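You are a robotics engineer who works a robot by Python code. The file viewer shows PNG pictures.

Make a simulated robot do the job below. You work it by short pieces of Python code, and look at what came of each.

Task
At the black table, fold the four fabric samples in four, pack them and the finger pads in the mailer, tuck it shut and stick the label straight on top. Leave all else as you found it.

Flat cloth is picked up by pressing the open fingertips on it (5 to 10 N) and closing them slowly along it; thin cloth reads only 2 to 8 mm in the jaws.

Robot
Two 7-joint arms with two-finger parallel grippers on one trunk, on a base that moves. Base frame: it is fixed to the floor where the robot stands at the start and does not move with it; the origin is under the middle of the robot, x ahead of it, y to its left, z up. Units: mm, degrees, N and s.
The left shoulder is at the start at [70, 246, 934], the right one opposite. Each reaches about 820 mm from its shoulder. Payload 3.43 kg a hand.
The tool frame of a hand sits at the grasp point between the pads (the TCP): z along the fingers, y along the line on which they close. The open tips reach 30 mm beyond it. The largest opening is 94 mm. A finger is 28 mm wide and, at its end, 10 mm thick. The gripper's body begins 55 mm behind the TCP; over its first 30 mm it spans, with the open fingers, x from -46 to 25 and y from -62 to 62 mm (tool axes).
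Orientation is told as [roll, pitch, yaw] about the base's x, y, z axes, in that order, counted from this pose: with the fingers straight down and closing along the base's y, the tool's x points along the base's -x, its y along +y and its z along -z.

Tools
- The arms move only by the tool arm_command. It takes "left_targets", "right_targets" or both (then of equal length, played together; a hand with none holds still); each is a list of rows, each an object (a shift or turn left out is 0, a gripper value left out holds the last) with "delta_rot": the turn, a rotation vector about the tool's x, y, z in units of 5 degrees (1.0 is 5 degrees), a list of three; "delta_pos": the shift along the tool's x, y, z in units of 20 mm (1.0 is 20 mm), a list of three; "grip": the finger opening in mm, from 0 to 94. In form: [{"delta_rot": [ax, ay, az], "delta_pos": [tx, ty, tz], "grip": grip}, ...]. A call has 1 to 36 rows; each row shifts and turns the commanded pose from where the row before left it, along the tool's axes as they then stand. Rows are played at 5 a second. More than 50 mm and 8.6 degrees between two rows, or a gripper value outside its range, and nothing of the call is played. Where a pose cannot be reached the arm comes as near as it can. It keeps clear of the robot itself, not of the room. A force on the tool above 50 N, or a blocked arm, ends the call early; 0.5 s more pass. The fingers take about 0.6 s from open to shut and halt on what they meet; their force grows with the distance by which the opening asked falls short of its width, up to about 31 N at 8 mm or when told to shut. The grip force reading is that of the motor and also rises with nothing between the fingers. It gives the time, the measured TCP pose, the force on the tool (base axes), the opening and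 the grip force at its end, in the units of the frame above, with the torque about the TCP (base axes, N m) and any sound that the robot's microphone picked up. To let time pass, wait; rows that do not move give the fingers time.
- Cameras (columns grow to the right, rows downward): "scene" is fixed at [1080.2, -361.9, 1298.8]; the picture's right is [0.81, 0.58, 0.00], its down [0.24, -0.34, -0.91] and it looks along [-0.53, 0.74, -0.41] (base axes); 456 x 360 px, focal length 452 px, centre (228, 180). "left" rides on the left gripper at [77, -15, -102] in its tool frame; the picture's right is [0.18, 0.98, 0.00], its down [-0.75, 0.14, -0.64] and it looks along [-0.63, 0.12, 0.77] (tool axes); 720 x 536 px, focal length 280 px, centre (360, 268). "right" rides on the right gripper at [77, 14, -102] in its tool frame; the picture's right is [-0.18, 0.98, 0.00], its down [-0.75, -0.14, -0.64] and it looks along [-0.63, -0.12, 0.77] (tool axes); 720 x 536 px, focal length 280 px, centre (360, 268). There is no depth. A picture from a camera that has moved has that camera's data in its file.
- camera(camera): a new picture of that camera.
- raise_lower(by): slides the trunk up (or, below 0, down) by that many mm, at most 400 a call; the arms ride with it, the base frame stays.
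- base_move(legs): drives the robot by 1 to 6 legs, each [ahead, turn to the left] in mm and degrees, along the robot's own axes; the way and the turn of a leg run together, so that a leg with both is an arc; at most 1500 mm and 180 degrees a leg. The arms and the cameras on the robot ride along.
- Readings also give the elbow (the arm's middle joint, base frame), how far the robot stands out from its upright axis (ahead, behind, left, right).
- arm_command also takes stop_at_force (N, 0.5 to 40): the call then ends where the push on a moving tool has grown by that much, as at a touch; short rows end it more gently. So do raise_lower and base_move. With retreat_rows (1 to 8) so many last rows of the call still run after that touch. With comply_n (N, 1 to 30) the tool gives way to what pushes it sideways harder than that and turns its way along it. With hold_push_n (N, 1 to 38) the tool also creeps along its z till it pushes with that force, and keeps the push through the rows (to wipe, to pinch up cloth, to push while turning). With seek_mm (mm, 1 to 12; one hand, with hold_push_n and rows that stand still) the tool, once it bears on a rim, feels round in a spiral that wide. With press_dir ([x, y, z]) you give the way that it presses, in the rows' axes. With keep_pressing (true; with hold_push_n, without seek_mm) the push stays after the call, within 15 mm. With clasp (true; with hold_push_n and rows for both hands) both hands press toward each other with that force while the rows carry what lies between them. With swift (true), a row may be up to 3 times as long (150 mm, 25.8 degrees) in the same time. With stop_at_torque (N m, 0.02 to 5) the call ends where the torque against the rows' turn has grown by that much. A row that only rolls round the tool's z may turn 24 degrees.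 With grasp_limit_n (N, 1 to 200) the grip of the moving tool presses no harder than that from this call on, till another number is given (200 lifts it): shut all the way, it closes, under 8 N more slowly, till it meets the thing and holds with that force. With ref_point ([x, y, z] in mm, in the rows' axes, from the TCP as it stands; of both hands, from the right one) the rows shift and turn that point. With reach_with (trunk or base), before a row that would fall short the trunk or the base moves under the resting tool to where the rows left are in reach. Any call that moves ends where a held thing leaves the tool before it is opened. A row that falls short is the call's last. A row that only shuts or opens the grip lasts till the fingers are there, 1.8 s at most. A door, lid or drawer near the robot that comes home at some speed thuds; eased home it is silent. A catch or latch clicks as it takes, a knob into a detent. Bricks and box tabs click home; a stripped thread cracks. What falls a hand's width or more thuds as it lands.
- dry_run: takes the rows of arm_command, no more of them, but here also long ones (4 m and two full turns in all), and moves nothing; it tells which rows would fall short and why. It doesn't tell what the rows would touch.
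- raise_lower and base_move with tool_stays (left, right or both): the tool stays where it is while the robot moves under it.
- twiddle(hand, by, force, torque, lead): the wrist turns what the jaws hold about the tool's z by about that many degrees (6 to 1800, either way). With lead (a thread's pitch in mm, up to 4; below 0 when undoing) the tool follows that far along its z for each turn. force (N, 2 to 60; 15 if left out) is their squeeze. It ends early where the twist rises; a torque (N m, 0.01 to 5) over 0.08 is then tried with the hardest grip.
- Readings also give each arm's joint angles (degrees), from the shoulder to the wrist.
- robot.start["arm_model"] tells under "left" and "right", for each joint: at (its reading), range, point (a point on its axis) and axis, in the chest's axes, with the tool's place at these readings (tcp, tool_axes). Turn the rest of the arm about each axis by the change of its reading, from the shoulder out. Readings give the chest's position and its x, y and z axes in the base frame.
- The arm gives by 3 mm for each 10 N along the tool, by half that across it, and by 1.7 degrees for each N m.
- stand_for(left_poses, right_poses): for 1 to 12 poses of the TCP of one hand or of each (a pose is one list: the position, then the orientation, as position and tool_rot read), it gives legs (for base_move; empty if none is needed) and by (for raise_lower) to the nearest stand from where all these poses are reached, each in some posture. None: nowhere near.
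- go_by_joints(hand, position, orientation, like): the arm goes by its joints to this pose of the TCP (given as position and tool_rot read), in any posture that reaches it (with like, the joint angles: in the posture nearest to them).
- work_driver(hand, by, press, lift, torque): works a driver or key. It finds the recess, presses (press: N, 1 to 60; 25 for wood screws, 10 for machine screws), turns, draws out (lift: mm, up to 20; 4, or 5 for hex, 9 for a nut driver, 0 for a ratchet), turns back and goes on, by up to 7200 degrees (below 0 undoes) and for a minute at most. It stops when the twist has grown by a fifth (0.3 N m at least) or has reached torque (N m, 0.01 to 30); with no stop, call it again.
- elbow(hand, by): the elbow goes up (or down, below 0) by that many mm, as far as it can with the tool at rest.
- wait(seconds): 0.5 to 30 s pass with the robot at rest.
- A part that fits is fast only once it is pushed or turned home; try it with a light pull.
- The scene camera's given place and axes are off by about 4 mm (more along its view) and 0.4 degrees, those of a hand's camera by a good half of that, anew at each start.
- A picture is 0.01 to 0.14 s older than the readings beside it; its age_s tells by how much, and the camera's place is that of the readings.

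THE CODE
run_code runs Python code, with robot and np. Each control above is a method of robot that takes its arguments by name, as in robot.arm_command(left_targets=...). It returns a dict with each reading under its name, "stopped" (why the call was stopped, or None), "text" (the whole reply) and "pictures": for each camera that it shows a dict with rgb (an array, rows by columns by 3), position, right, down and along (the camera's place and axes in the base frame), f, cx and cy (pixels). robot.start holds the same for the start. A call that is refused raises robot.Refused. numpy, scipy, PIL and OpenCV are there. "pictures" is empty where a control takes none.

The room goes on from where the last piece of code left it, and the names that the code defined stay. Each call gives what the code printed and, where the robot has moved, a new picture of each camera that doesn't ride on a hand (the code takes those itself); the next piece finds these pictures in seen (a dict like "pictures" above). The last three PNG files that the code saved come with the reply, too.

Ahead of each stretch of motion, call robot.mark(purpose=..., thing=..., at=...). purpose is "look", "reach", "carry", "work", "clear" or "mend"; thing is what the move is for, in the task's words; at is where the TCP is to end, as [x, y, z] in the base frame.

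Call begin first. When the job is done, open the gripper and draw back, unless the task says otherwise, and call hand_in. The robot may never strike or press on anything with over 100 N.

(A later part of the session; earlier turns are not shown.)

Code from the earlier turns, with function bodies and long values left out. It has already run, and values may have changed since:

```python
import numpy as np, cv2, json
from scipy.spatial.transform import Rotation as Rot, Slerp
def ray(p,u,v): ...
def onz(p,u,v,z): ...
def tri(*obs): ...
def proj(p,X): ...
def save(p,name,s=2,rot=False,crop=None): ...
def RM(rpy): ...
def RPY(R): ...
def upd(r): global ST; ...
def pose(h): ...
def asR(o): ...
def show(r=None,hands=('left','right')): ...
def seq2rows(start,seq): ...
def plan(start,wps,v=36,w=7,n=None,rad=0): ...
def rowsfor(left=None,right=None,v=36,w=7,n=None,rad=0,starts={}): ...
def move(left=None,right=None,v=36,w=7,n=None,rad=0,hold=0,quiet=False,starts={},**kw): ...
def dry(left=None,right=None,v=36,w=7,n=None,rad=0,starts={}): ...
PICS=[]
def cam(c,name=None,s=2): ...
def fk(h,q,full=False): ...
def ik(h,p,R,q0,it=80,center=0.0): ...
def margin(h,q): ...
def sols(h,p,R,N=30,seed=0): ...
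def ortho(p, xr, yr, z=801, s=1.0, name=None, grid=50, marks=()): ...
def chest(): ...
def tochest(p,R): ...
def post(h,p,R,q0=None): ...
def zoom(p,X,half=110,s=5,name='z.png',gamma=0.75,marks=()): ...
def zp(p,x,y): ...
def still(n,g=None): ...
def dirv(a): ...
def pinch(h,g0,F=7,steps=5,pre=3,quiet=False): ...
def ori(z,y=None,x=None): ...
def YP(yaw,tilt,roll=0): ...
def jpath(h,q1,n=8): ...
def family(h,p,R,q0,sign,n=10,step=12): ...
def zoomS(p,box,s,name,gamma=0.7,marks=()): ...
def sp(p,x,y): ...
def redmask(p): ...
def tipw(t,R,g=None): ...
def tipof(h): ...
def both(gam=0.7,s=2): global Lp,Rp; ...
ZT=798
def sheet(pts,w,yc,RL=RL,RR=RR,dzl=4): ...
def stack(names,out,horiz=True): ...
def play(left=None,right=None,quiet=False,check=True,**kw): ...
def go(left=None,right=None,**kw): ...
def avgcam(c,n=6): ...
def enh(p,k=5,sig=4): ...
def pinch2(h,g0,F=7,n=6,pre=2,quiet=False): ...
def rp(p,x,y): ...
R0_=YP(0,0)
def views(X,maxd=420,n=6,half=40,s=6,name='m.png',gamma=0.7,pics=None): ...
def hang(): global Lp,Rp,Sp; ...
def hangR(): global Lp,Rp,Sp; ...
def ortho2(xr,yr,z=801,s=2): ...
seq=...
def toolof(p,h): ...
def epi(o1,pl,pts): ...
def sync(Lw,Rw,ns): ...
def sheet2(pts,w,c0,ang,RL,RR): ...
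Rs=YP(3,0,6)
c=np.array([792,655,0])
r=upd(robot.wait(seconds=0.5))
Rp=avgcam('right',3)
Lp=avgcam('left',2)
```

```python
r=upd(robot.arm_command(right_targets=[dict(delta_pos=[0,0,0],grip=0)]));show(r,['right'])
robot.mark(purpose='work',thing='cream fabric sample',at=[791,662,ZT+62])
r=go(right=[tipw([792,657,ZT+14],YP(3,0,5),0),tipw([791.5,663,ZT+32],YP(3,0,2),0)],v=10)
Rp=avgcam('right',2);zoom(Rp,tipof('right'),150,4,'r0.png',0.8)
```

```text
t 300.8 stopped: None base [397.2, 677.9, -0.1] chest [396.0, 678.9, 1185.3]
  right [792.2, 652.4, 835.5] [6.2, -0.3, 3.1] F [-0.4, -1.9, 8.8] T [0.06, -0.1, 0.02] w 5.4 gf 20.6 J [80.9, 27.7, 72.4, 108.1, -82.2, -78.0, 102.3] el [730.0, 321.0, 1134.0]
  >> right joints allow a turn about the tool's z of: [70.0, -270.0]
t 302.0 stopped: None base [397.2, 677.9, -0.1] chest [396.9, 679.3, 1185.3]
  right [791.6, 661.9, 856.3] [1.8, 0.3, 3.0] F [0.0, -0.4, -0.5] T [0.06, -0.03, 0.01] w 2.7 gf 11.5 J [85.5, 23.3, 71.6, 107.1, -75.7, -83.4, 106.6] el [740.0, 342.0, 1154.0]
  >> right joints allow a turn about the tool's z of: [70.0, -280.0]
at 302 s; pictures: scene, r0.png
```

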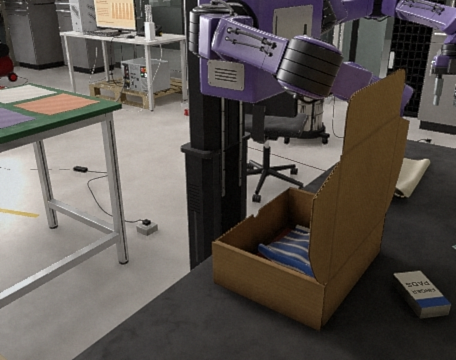

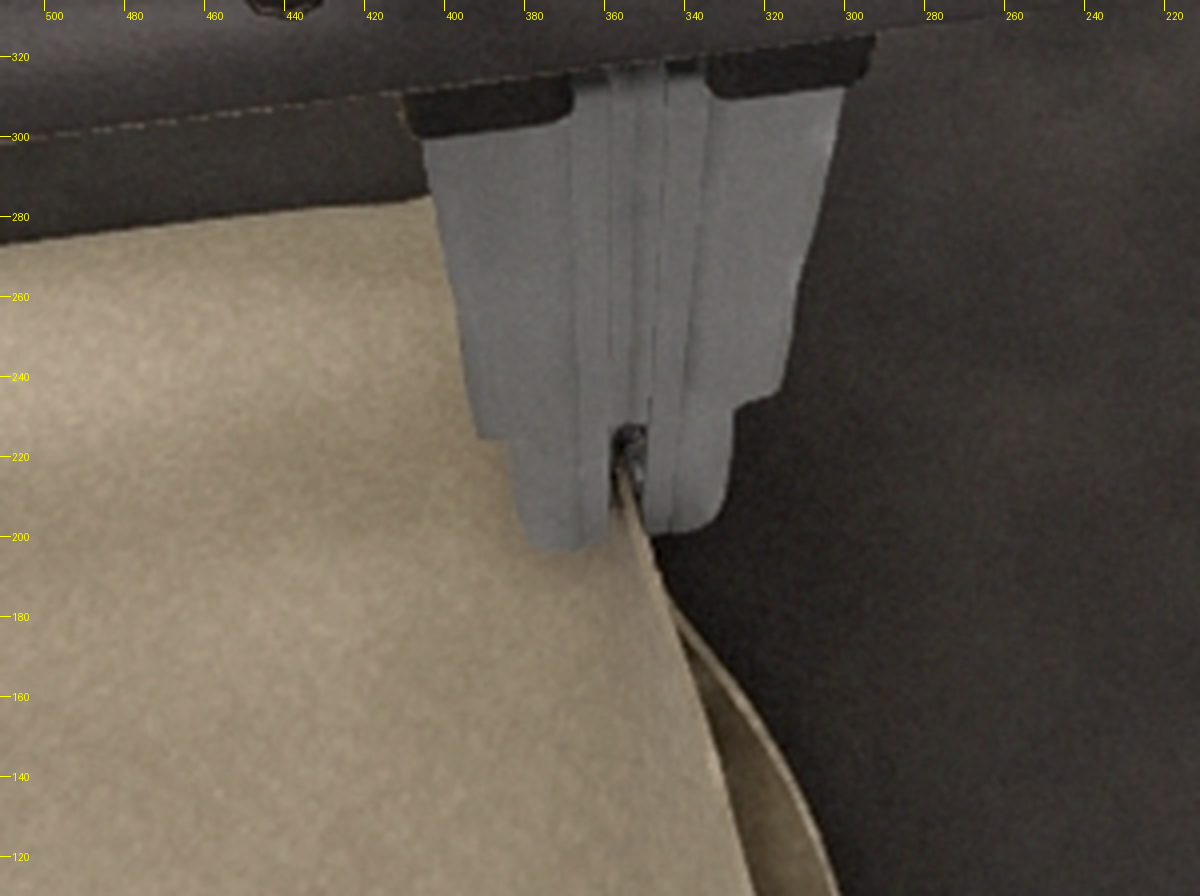

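```python
Lp['zb']=((0,0,720,340),2)
A=onz(*zp(Lp,1078,522),801);B=onz(*zp(Lp,768,366),806);print(A,B)
E=(A+B)/2;E[2]=ZT;a=dirv(93.3);R3=YP(3.3,0)
robot.mark(purpose='work',thing='cream fabric sample',at=list(E-a*50+[0,0,84]))
r=go(right=[tipw(E-a*s+[0,0,h],R3) for s,h in((222,86),(145,108),(82,82),(50,54))],left=[([868,1046,1015],YP(-80,24))],v=22,rad=20)
both()
```

```text
[702.  937.1 801. ] [846.8 946.9 806. ]
t 305.1 stopped: None base [397.2, 677.9, -0.1] chest [396.9, 679.1, 1184.3]
  left [868.0, 1045.4, 1014.8] [0.4, -23.7, -80.3] F [0.7, -0.9, 1.1] T [0.17, 0.06, 0.0] w 39.8 gf 0.1 J [121.3, 82.8, 57.2, 104.0, -39.4, -90.1, -36.3] el [530.0, 1209.0, 1202.0]
  right [776.3, 891.7, 881.5] [0.1, 0.0, 3.1] F [0.1, -0.1, 0.3] T [0.01, -0.02, 0.02] w 2.7 gf 11.9 J [84.0, -22.8, 75.2, 62.2, -62.1, -90.9, 109.1] el [720.0, 570.0, 1150.0]
  >> left joints allow a turn about the tool's z of: [130.0, -210.0]
  >> right joints allow a turn about the tool's z of: [60.0, -230.0]
at 305 s; pictures: scene, l.png, r.png
```

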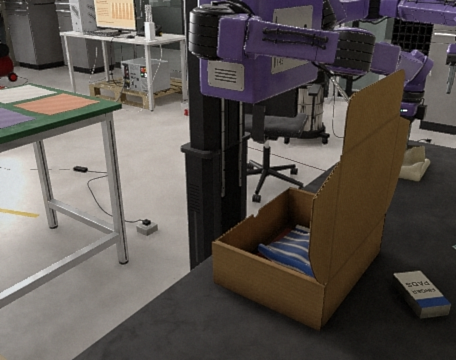

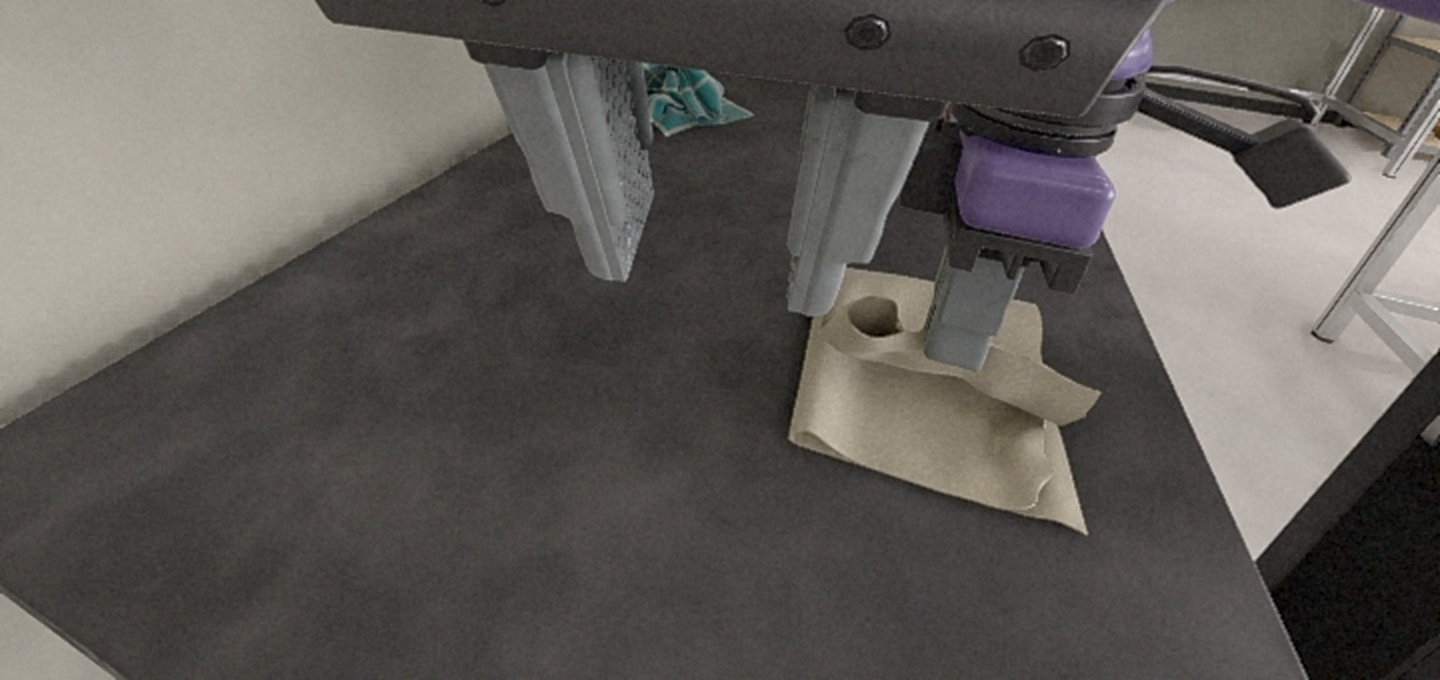

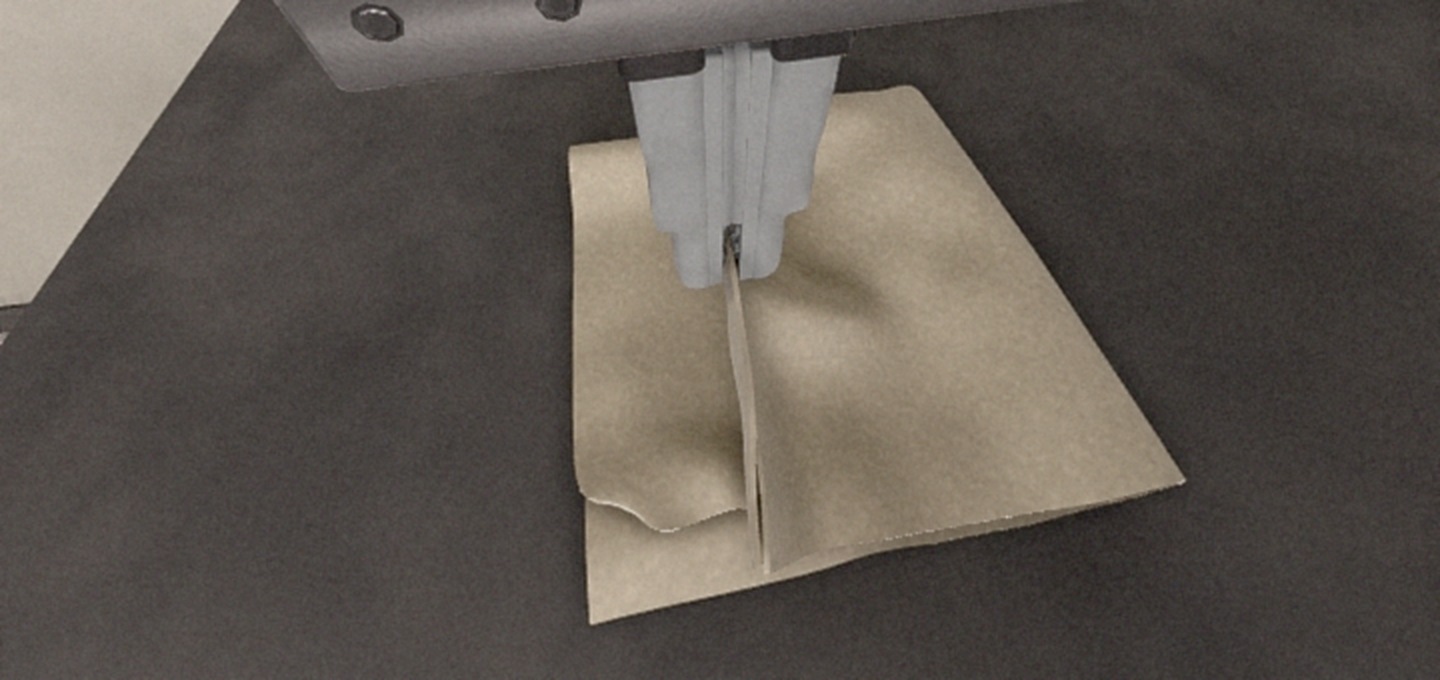

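```python
Lp=avgcam('left',3);Rp=avgcam('right',3)
zoom(Rp,[722,920,805],60,9,'r.png',0.9);zoom(Lp,[722,920,805],45,12,'l.png',0.9)
ortho(Rp,(680,880),(770,970),803,4,'o.png',grid=20)
```

```text
at 305 s; pictures: r.png, l.png, o.png
```

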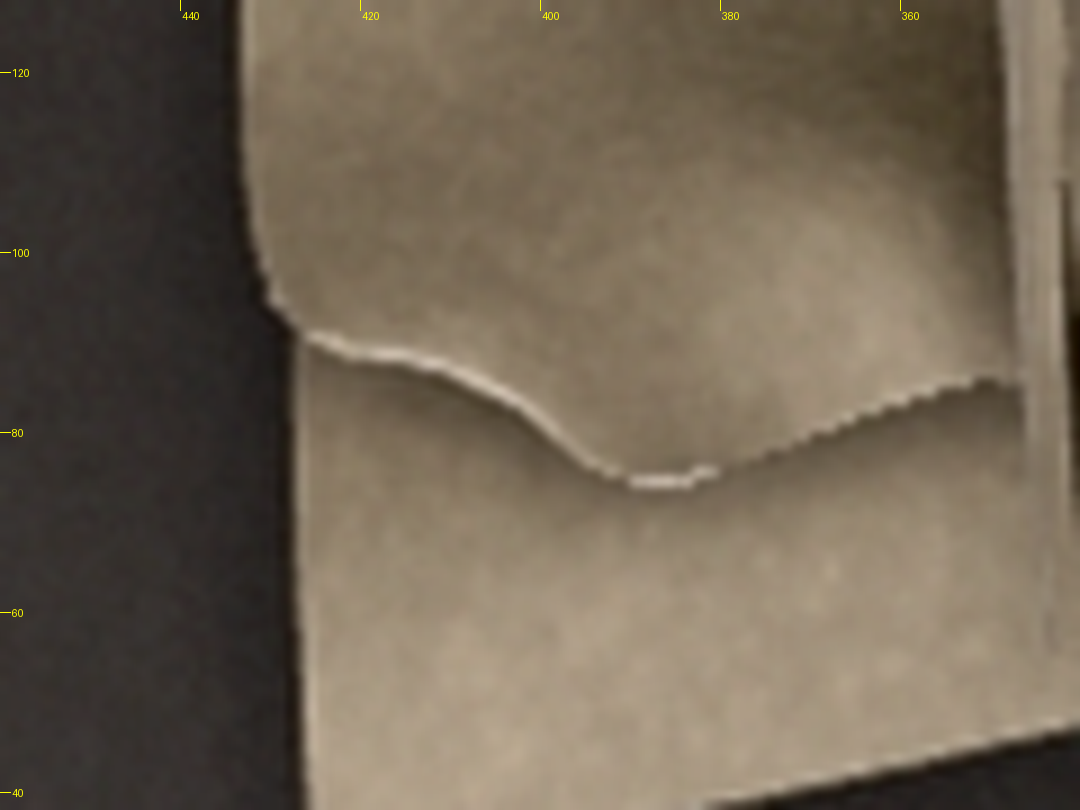

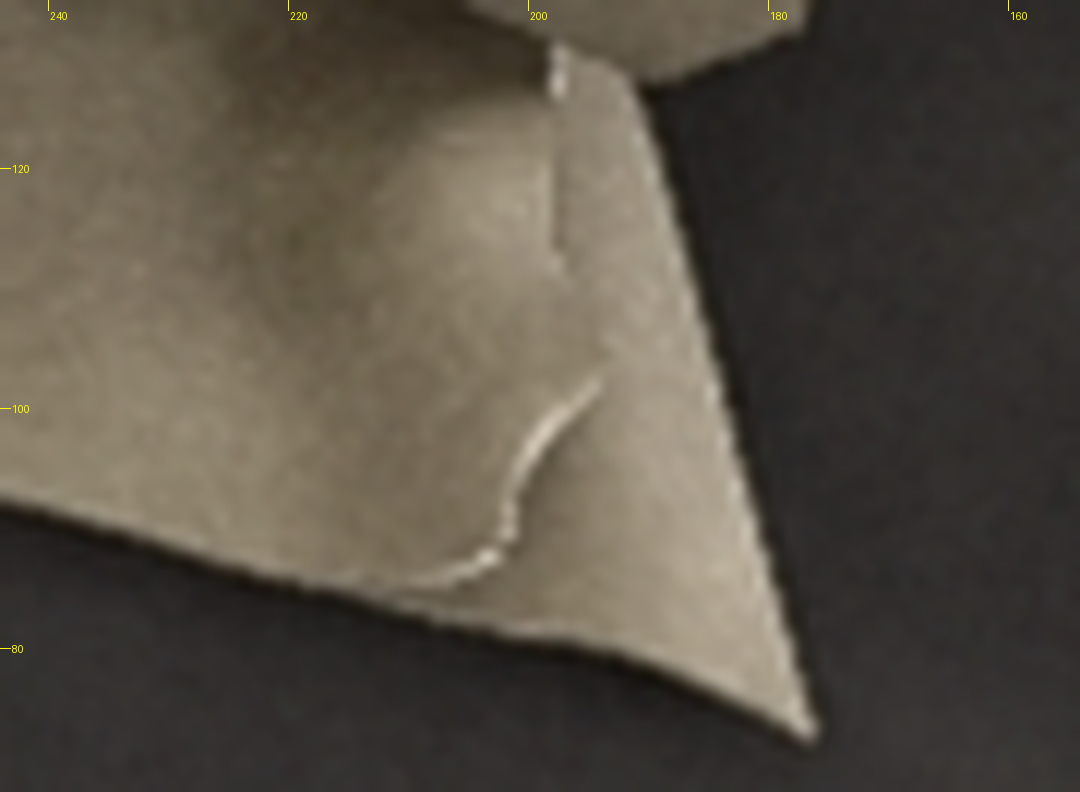

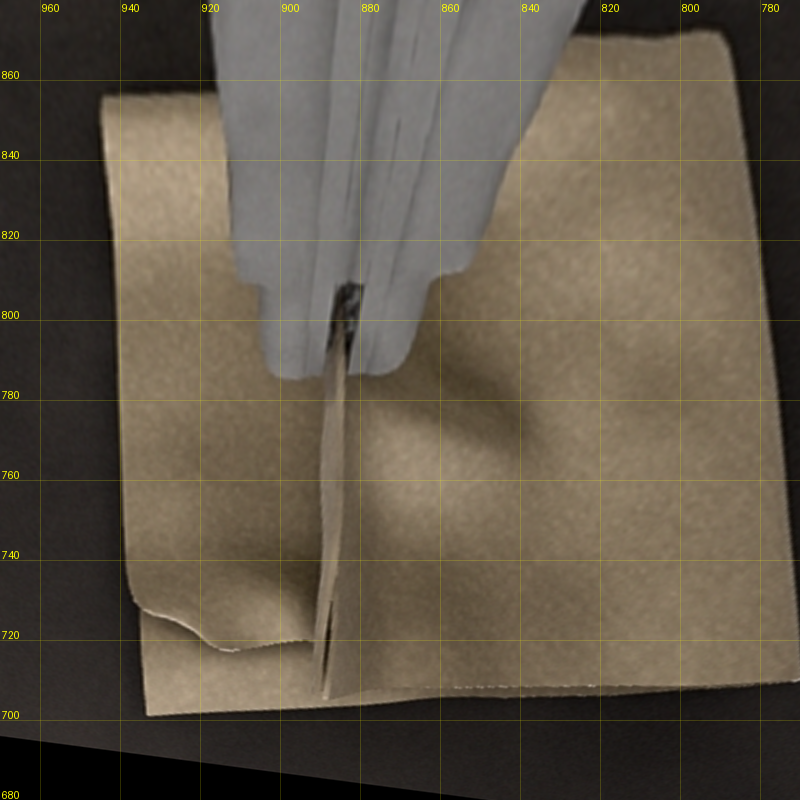

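```python
E=np.array([773.,939.5,ZT]);t0=E-a*15+[0,0,17]
robot.mark(purpose='work',thing='cream fabric sample',at=list(t0+[0,0,30]))
go(right=[tipw(E-a*25+[0,0,34],R3),tipw(t0,R3)],v=13,rad=5,quiet=True)
robot.mark(purpose='clear',thing='cream fabric sample',at=[778,872,ZT+132])
seq=[tipw(t0+a*d+[0,0,h],R3,g) for d,h,g in((4,1,10),(10,4,18),(15,12,24),(16,28,24),(8,50,28),(-18,72,32),(-52,84,36))]
play(right=seq)
both();ortho(Rp,(680,880),(760,970),808,4,'o.png',grid=20)
```

```text
right hand would fall short: row 1, 2, 3, 4 (row 1: joint 2 at its end (1 is at the shoulder); short by 11.0 mm and 0.0 degrees; no clear posture reaches the last pose from here; it does with the tool turned by [15.0, 1.0, 0.0] degrees about the base axes; with reach_with the robot looks for a place from which the rows are in reach)
Traceback (most recent call last):
  File "code139", line 3, in <module>
    go(right=[tipw(E-a*25+[0,0,34],R3),tipw(t0,R3)],v=13,rad=5,quiet=True)
    ~~^^^^^^^^^^^^^^^^^^^^^^^^^^^^^^^^^^^^^^^^^^^^^^^^^^^^^^^^^^^^^^^^^^^^
  File "code53", line 7, in go
    if 'every row is in reach' not in t: print(t);raise Exception('dry')
                                                  ^^^^^^^^^^^^^^^^^^^^^^
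Exception: dry
at 305 s; pictures: scene
```

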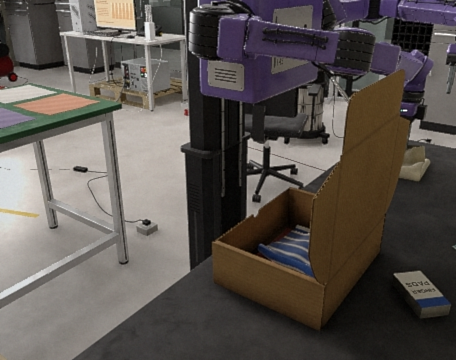

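```python
for ro in (10,14,18,22):
  for ti in (0,-8,8):
    Ra=YP(3.3,ti,ro);Rb=YP(3.3,ti,ro+5)
    seq=plan(pose('right'),[tipw(E-a*25+[0,0,34],YP(3.3,ti*.7,ro*.7)),tipw(t0,Ra)],n=4)+[tipw(t0+a*d+[0,0,h],R_,g) for d,h,g,R_ in((4,1,10,Ra),(10,4,18,Rb),(15,12,24,Rb),(16,28,24,Rb),(8,50,28,Ra))]
    t=robot.dry_run(right_targets=seq2rows(pose('right'),seq))['text'];print(ro,ti,t[:150])
```

```text
10 0 every row is in reach
10 -8 right hand would fall short: row 3, 4, 5 (row 3: the arm would meet the robot's body; short by 11.0 mm and 3.0 degrees; the last pose is in reach with
10 8 every row is in reach
14 0 every row is in reach
14 -8 every row is in reach
14 8 every row is in reach
18 0 every row is in reach
18 -8 every row is in reach
18 8 every row is in reach
22 0 every row is in reach
22 -8 every row is in reach
22 8 every row is in reach
at 305 s; pictures: scene
```

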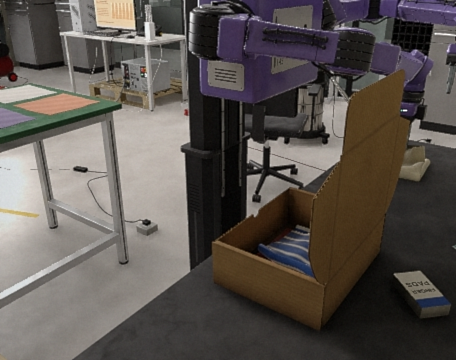

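```python
Ra=YP(3.3,0,12);Rb=YP(3.3,0,16)
robot.mark(purpose='work',thing='cream fabric sample',at=list(t0+[0,-6,30]))
go(right=[tipw(E-a*25+[0,0,34],YP(3.3,0,9)),tipw(t0,Ra)],n=4,quiet=True)
robot.mark(purpose='clear',thing='cream fabric sample',at=[778,872,ZT+132])
seq=[tipw(t0+a*d+[0,0,h],R_,g) for d,h,g,R_ in((4,1,10,Ra),(10,4,18,Rb),(15,12,24,Rb),(16,28,24,Rb),(8,50,28,Ra),(-20,72,32,YP(3.3,0,8)),(-54,84,36,YP(3.3,0,5)))]
play(right=seq)
both();ortho(Rp,(680,880),(760,970),808,4,'o.png',grid=20)
```

```text
t 308.5 stopped: None base [397.2, 677.9, -0.1] chest [396.8, 679.6, 1186.0]
  right [777.7, 868.2, 928.4] [5.1, 0.1, 3.3] F [0.5, 0.4, -0.1] T [-0.05, 0.04, 0.02] w 35.7 gf 0.1 J [88.9, -12.5, 79.7, 76.6, -62.0, -89.1, 111.6] el [742.0, 522.0, 1175.0]
  >> right joints allow a turn about the tool's z of: [70.0, -290.0]
at 309 s; pictures: scene, l.png, r.png, o.png
```

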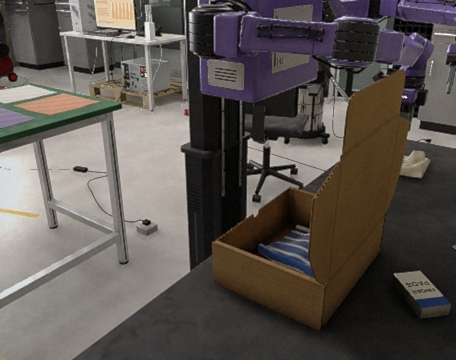

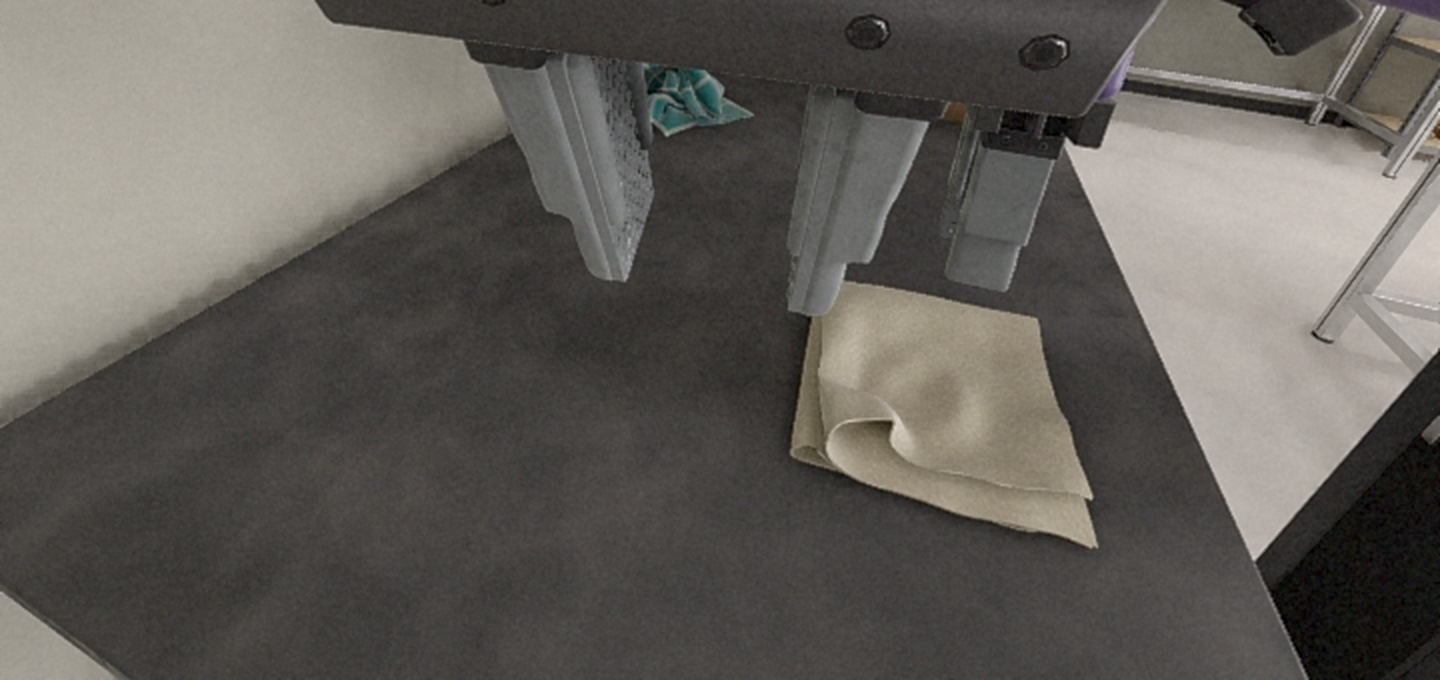

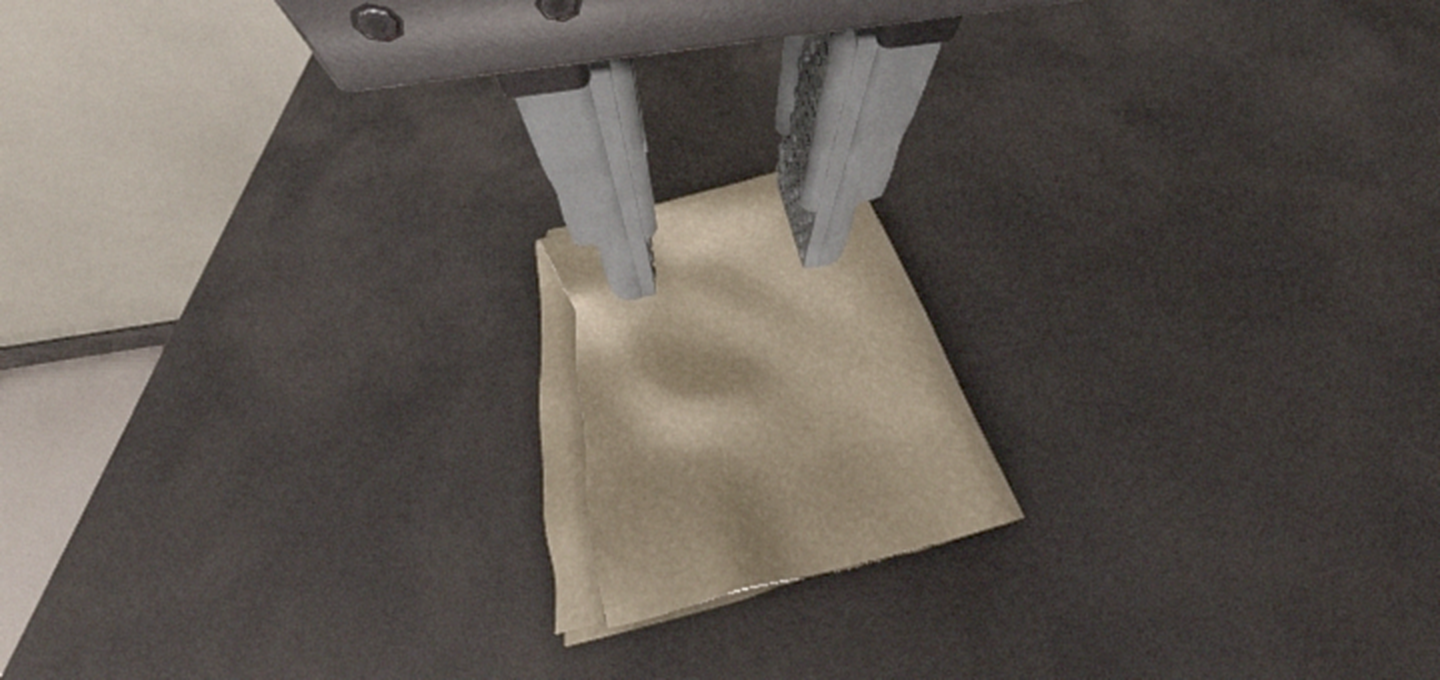

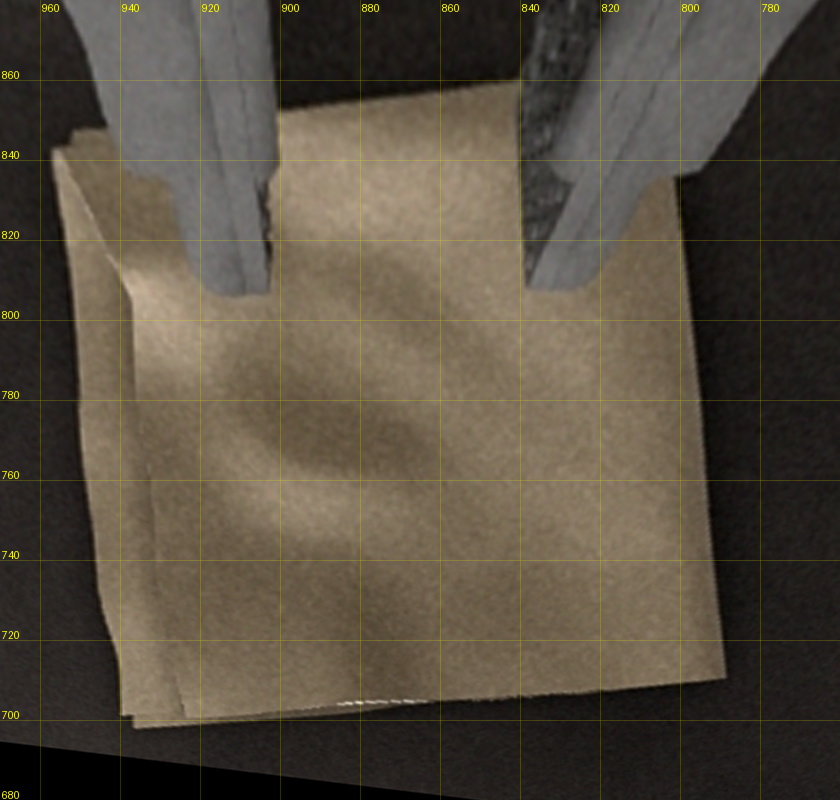

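```python
Rs=YP(5.7,0,5);c=np.array([785,806.5,0])
robot.mark(purpose='reach',thing='cream fabric sample',at=[785,804,ZT+36])
go(right=[tipw(c+[0,4,ZT+50],Rs,36),tipw(c+[0,0,ZT+28],Rs,36),tipw(c+[0,0,ZT+9],Rs,36)],v=20,rad=15,quiet=True)
Rp=cam('right');zoom(Rp,tipof('right'),100,4,'a.png')
r=pinch2('right',36,F=6)
Rp=cam('right');zoom(Rp,tipof('right'),100,4,'b.png');stack(['a.png','b.png'],'r.png')
```

```text
t 314.0 stopped: None base [397.2, 677.9, -0.1] chest [396.2, 679.4, 1184.9]
  right [784.2, 804.4, 837.2] [5.4, -0.1, 5.7] F [0.3, 1.7, 7.5] T [0.12, 0.11, 0.01] w 3.7 gf 31.4 J [80.6, -1.9, 73.1, 84.3, -74.8, -79.7, 105.3] el [749.0, 469.0, 1129.0]
  >> right joints allow a turn about the tool's z of: [80.0, -280.0]
at 314 s; pictures: scene, r.png
```

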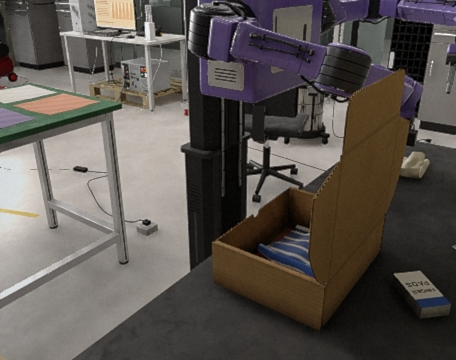

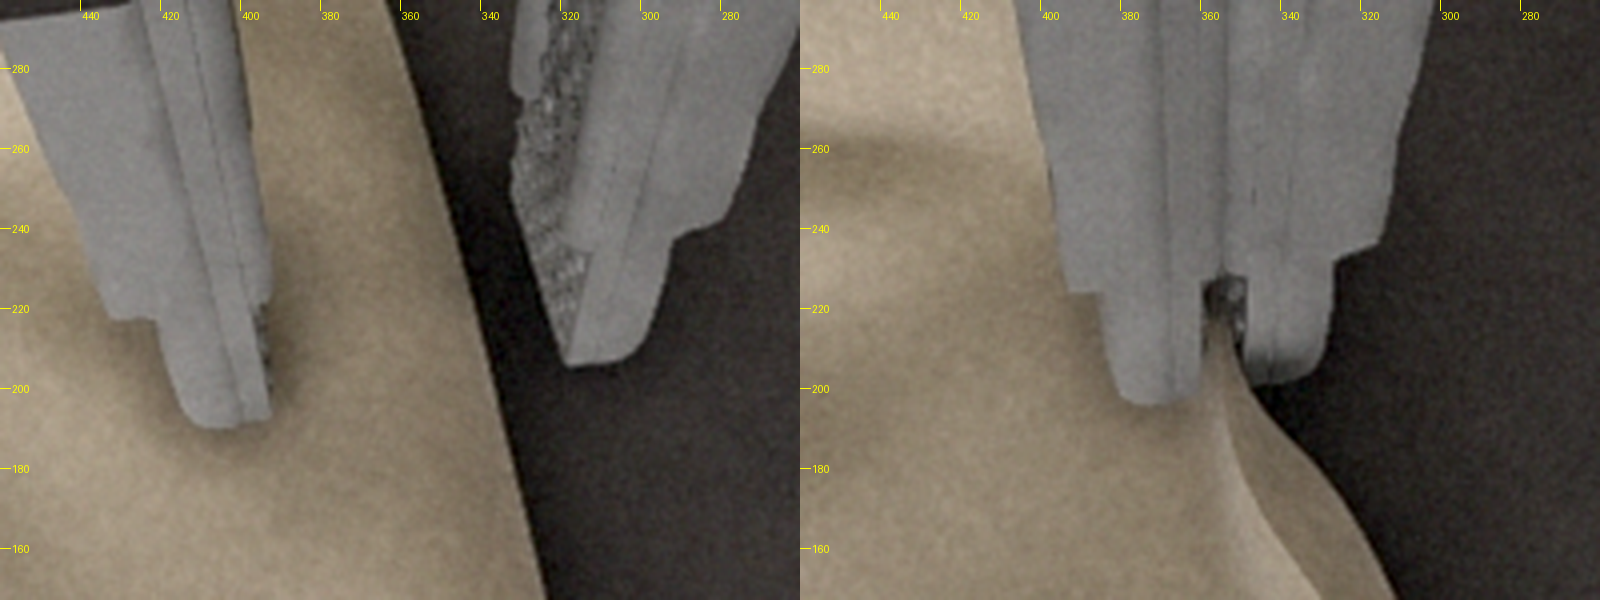

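```python
robot.mark(purpose='carry',thing='cream fabric sample',at=[779,372,1086])
r=go(right=[tipw([784,818,860],YP(5,0,2)),tipw([783,822,930],YP(4,0)),tipw([782,770,1010],YP(3,0)),tipw([780,620,1054],YP(1,0)),tipw([779,440,1060],R0_),tipw([779,372,1056],R0_)],v=32,rad=30)
Rp=cam('right');save(Rp,'r.png',2,True)
S=avgcam('scene',2);zoomS(S,(250,90,400,290),5,'s.png')
```

```text
t 318.6 stopped: None base [397.2, 677.9, -0.1] chest [397.0, 679.1, 1184.7]
  right [780.6, 373.0, 1086.1] [-0.5, -0.1, 0.0] F [0.2, 0.2, -0.3] T [0.0, 0.0, 0.05] w 3.7 gf 31.1 J [113.8, 80.2, 82.0, 127.3, -34.1, -124.7, 91.2] el [537.0, 152.0, 1213.0]
  >> right joints allow a turn about the tool's z of: [80.0, -270.0]
at 321 s; pictures: scene, r.png, s.png
```

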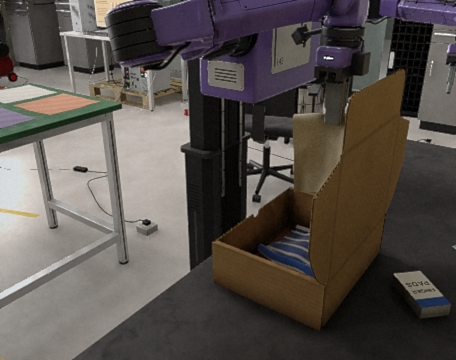

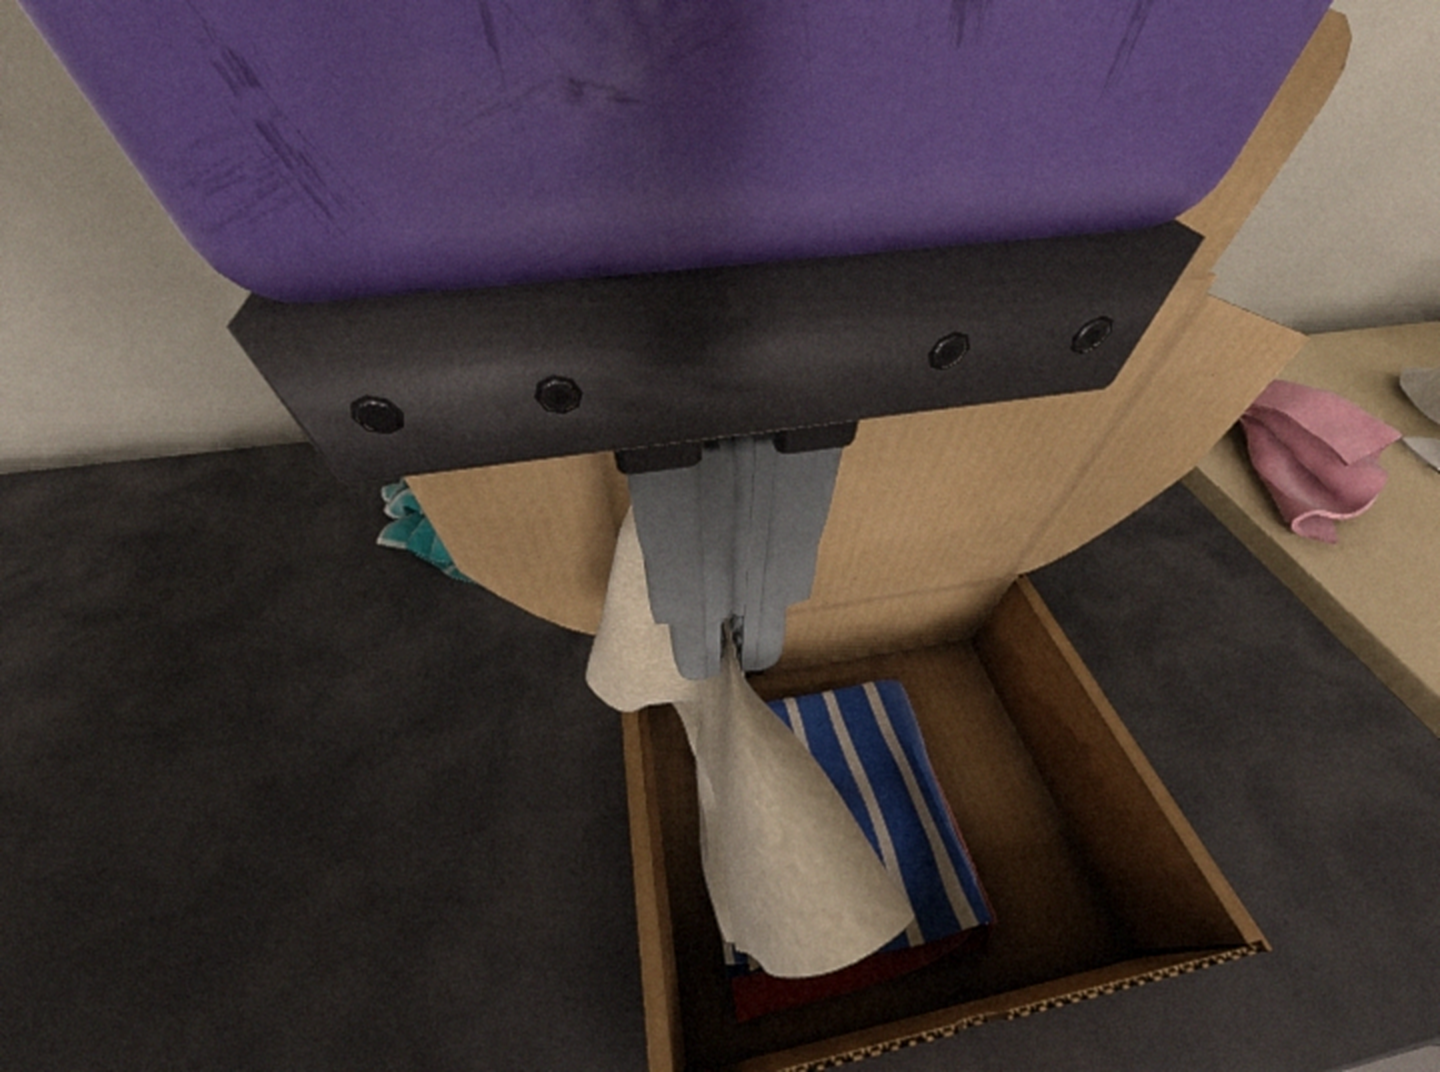

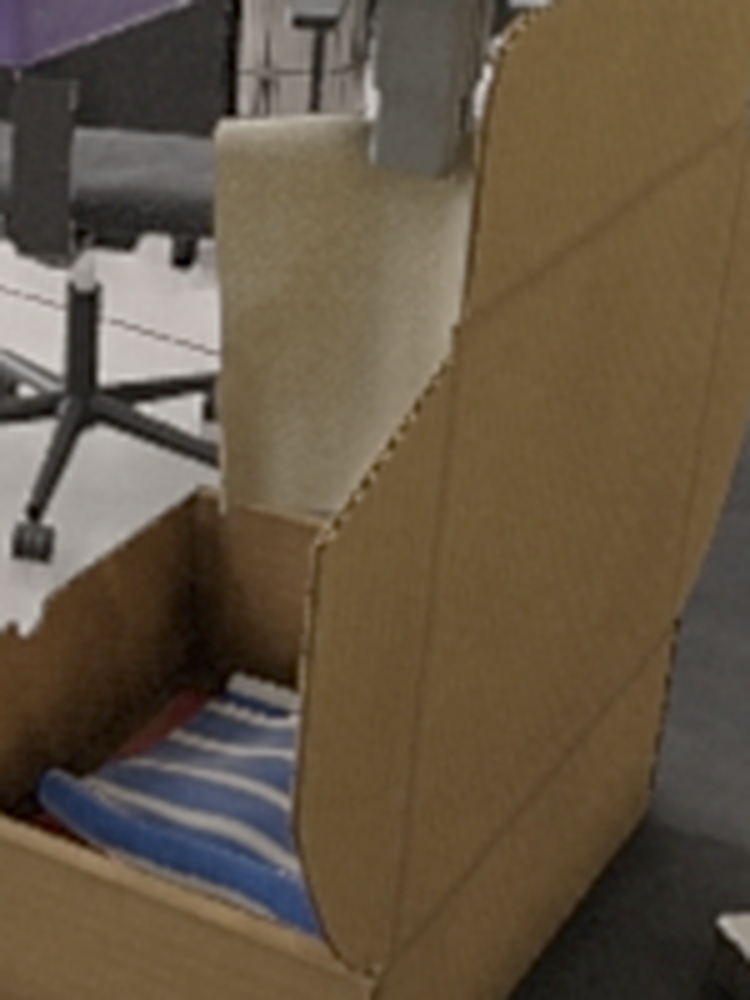

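```python
robot.mark(purpose='carry',thing='cream fabric sample',at=[777,248,874])
r=go(right=[tipw(t,R0_) for t in ([778,342,1042],[777,343,1008],[777,372,970],[777,364,948],[777,308,904],[777,258,862],[777,248,844])],v=20,rad=12)
Rp=cam('right');zoom(Rp,[770,300,830],200,3,'r.png')
```

```text
t 325.0 stopped: None base [397.2, 677.9, -0.1] chest [397.0, 678.8, 1184.7]
  right [776.6, 248.4, 873.9] [0.1, 0.2, 0.0] F [0.1, 0.6, 0.4] T [-0.05, -0.02, 0.05] w 3.7 gf 30.9 J [97.0, 92.8, 62.6, 116.3, -74.7, -85.6, 49.7] el [478.0, 142.0, 1173.0]
  >> right joints allow a turn about the tool's z of: [120.0, -220.0]
at 325 s; pictures: scene, r.png
```

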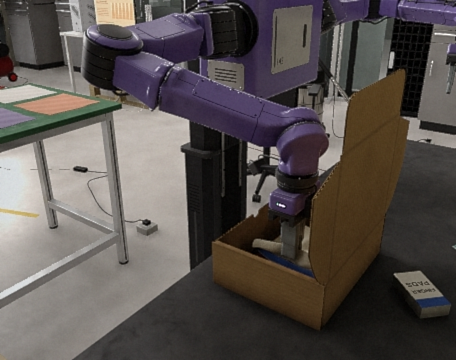

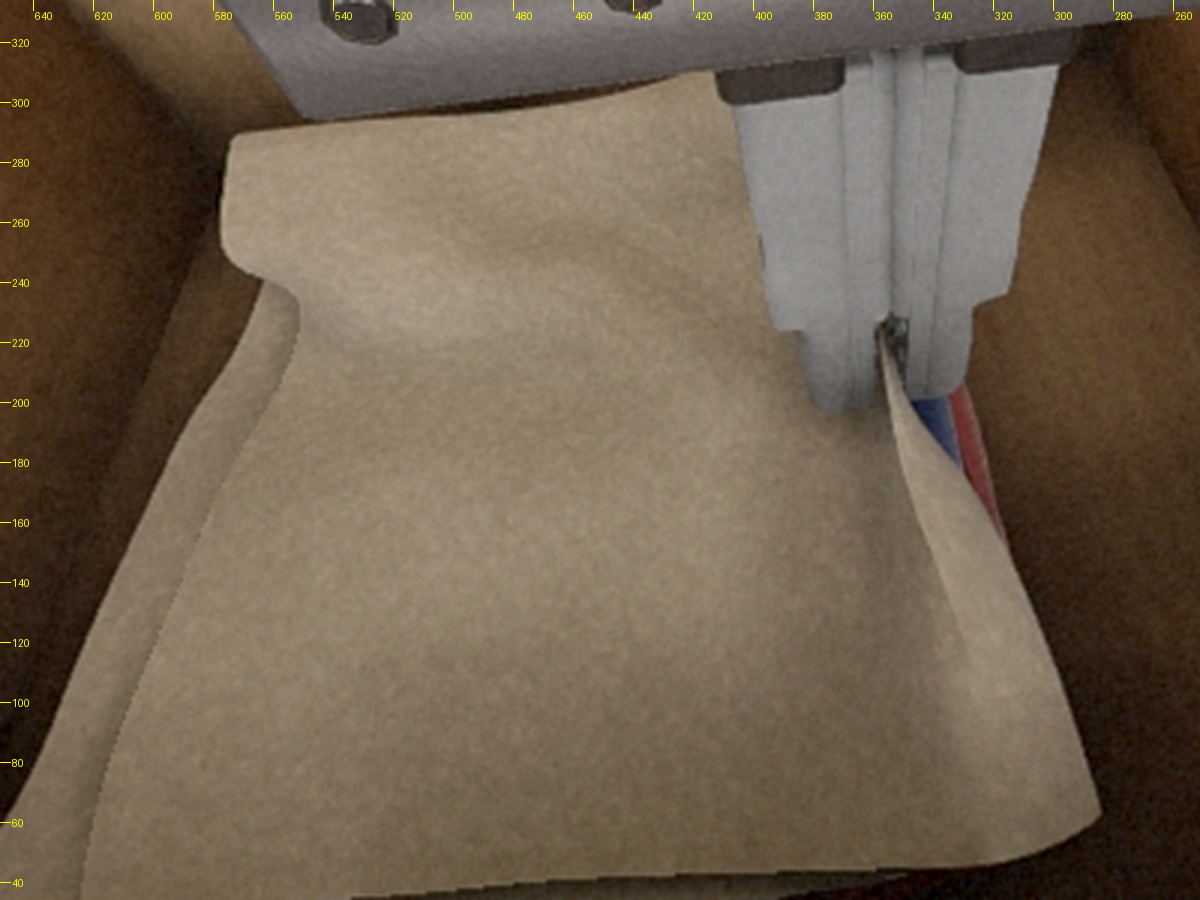

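```python
views([1000,525,802],maxd=560,n=6,half=100,gamma=0.6)
```

```text
at 325 s; pictures: m.png
```

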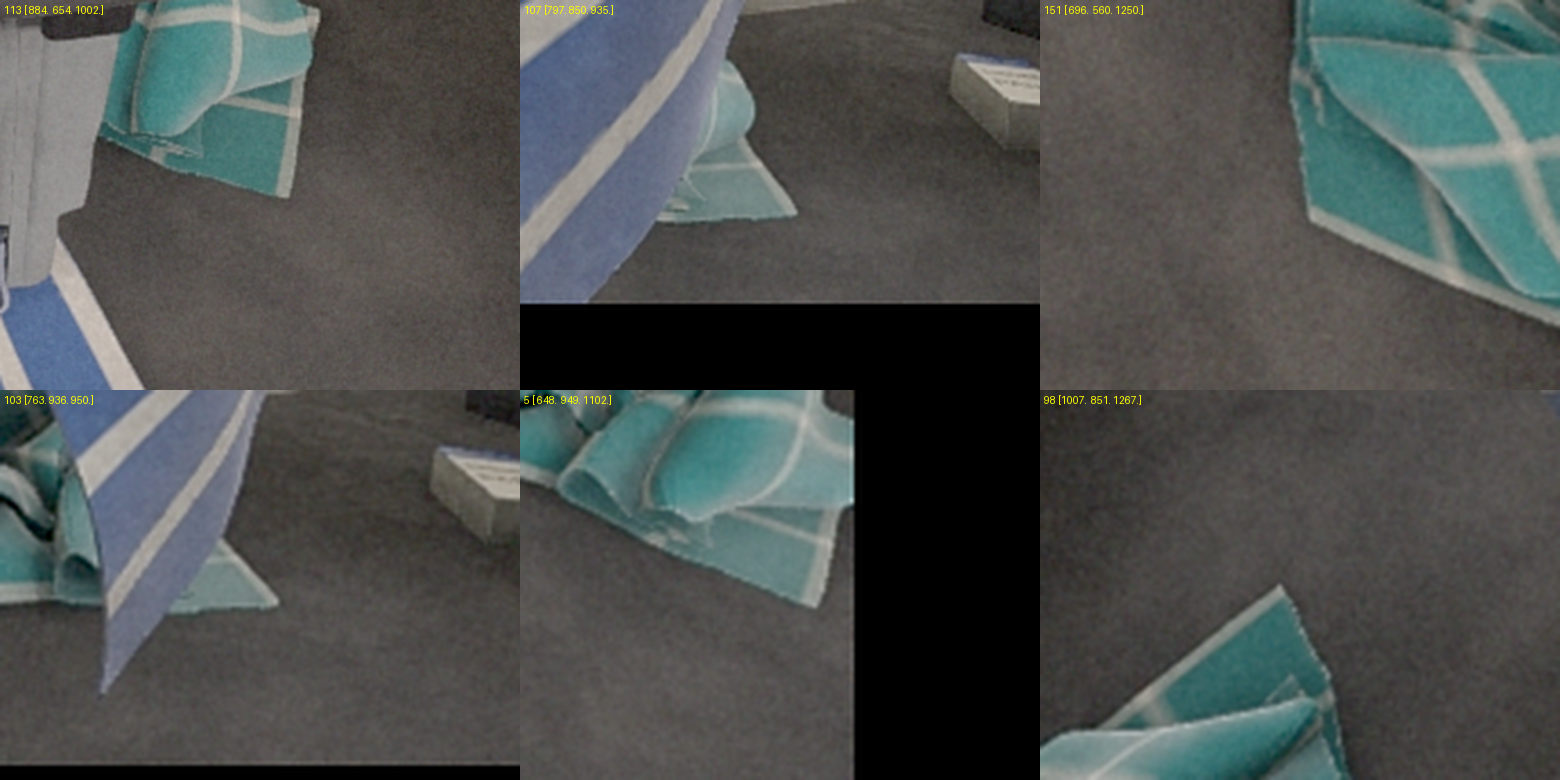

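```python
P={p['id']:p for p in PICS}
X,e=tri(zp(P[113],289,198),zp(P[107],797-520,213),zp(P[151],1310-1040,218),zp(P[103],279,603-390),zp(P[5],818-520,607-390),zp(P[98],1281-1040,585-390));print(X,e)
for n,o in dict(a=zp(P[113],305,85),b=zp(P[113],170,168),c=zp(P[151],1450-1040,285),d=zp(P[151],1292-1040,105)).items(): 
    q=onz(*o,X[2]);print(n,q.round(0),np.degrees(np.arctan2(*(q-X)[1::-1])).round(0))
ortho(P[113],(960,1200),(440,660),801,3,'o1.png',grid=20);ortho(P[151],(960,1200),(440,660),801,3,'o2.png',grid=20);stack(['o1.png','o2.png'],'o.png')
```

```text
[998.8 512.8 795.8] [1.8, 1.9, 4.8, 1.4, 4.5, 2.7]
a [1055.  473.  796.] -35.0
b [1022.  551.  796.] 58.0
c [1039.  490.  796.] -30.0
d [1021.  550.  796.] 59.0
at 325 s; pictures: o.png
```

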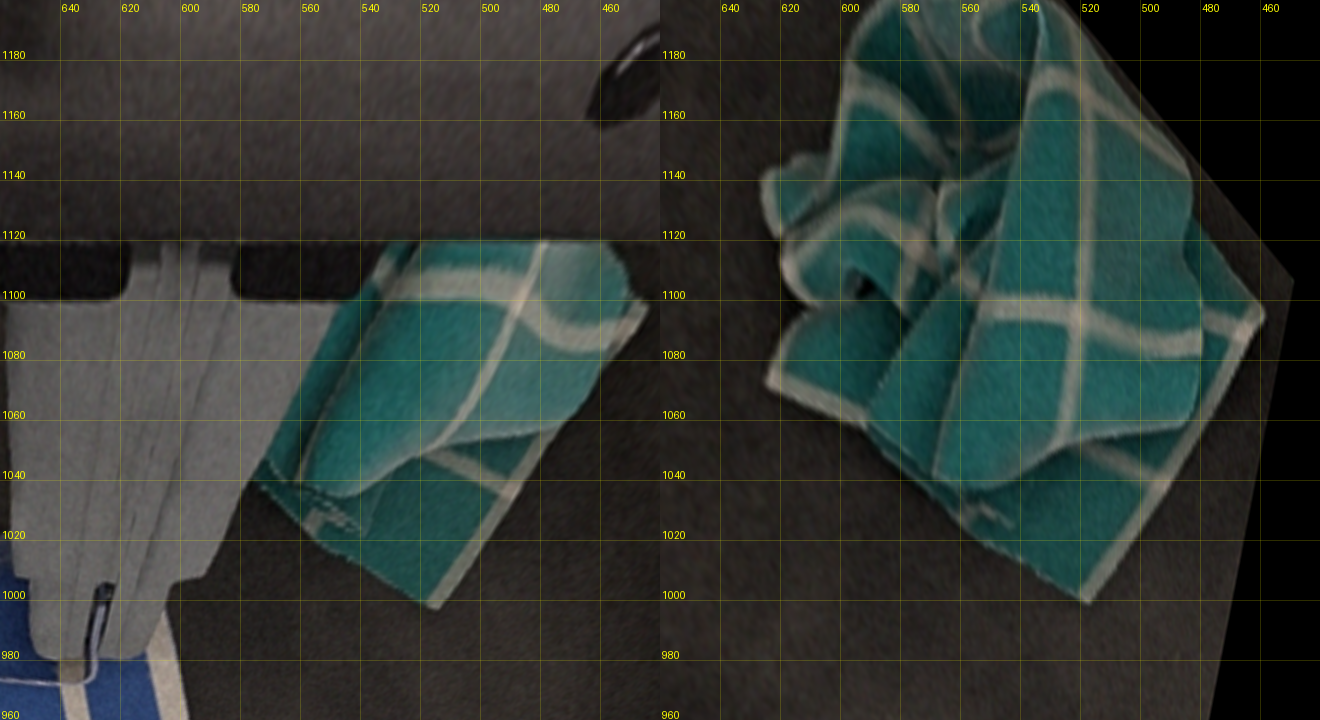

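```python
def rotb(p,deg):
    b=np.array([397.2,677.9,0]);return Rot.from_euler('z',deg,degrees=True).apply(np.array(p,float)-b)+b
pre=rotb([1000,520,ZT+105],24);print(pre)
robot.mark(purpose='clear',thing='cream fabric sample',at=[775,290,1024])
t0=tipof('right')
rs=[tipw(t0+d,R0_,g) for d,g in(([0,-2,0],10),([0,-6,3],20),([0,-9,12],28),([0,-9,35],28),([0,-4,70],30),([-1,8,105],34),([-2,24,135],38),([-2,42,150],42))]
ls=plan(pose('left'),[tipw([950,900,ZT+150],YP(-70,10),29),tipw(pre,YP(-61,0),29)],n=8,rad=25)
play(left=ls,right=rs)
Rp=cam('right');save(Rp,'r.png',2,True)
```

```text
[1012.1  778.8  903. ]
t 327.6 stopped: None base [397.2, 677.9, -0.1] chest [396.5, 679.5, 1185.5]
  left [1010.0, 779.0, 934.8] [-0.1, -0.2, -61.3] F [-0.2, -0.2, 0.7] T [0.04, -0.03, 0.0] w 28.9 gf 0.1 J [103.0, 13.0, 54.5, 62.6, -38.7, -81.0, 2.3] el [752.0, 965.0, 1234.0]
  right [773.6, 290.4, 1024.3] [-0.1, -0.3, 0.0] F [0.1, 0.3, -0.5] T [-0.04, -0.01, 0.01] w 41.8 gf 0.1 J [107.8, 94.1, 77.8, 125.7, -48.8, -116.9, 70.7] el [474.0, 141.0, 1182.0]
  >> left joints allow a turn about the tool's z of: [190.0, -200.0]
  >> right joints allow a turn about the tool's z of: [100.0, -240.0]
at 328 s; pictures: scene, r.png
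```

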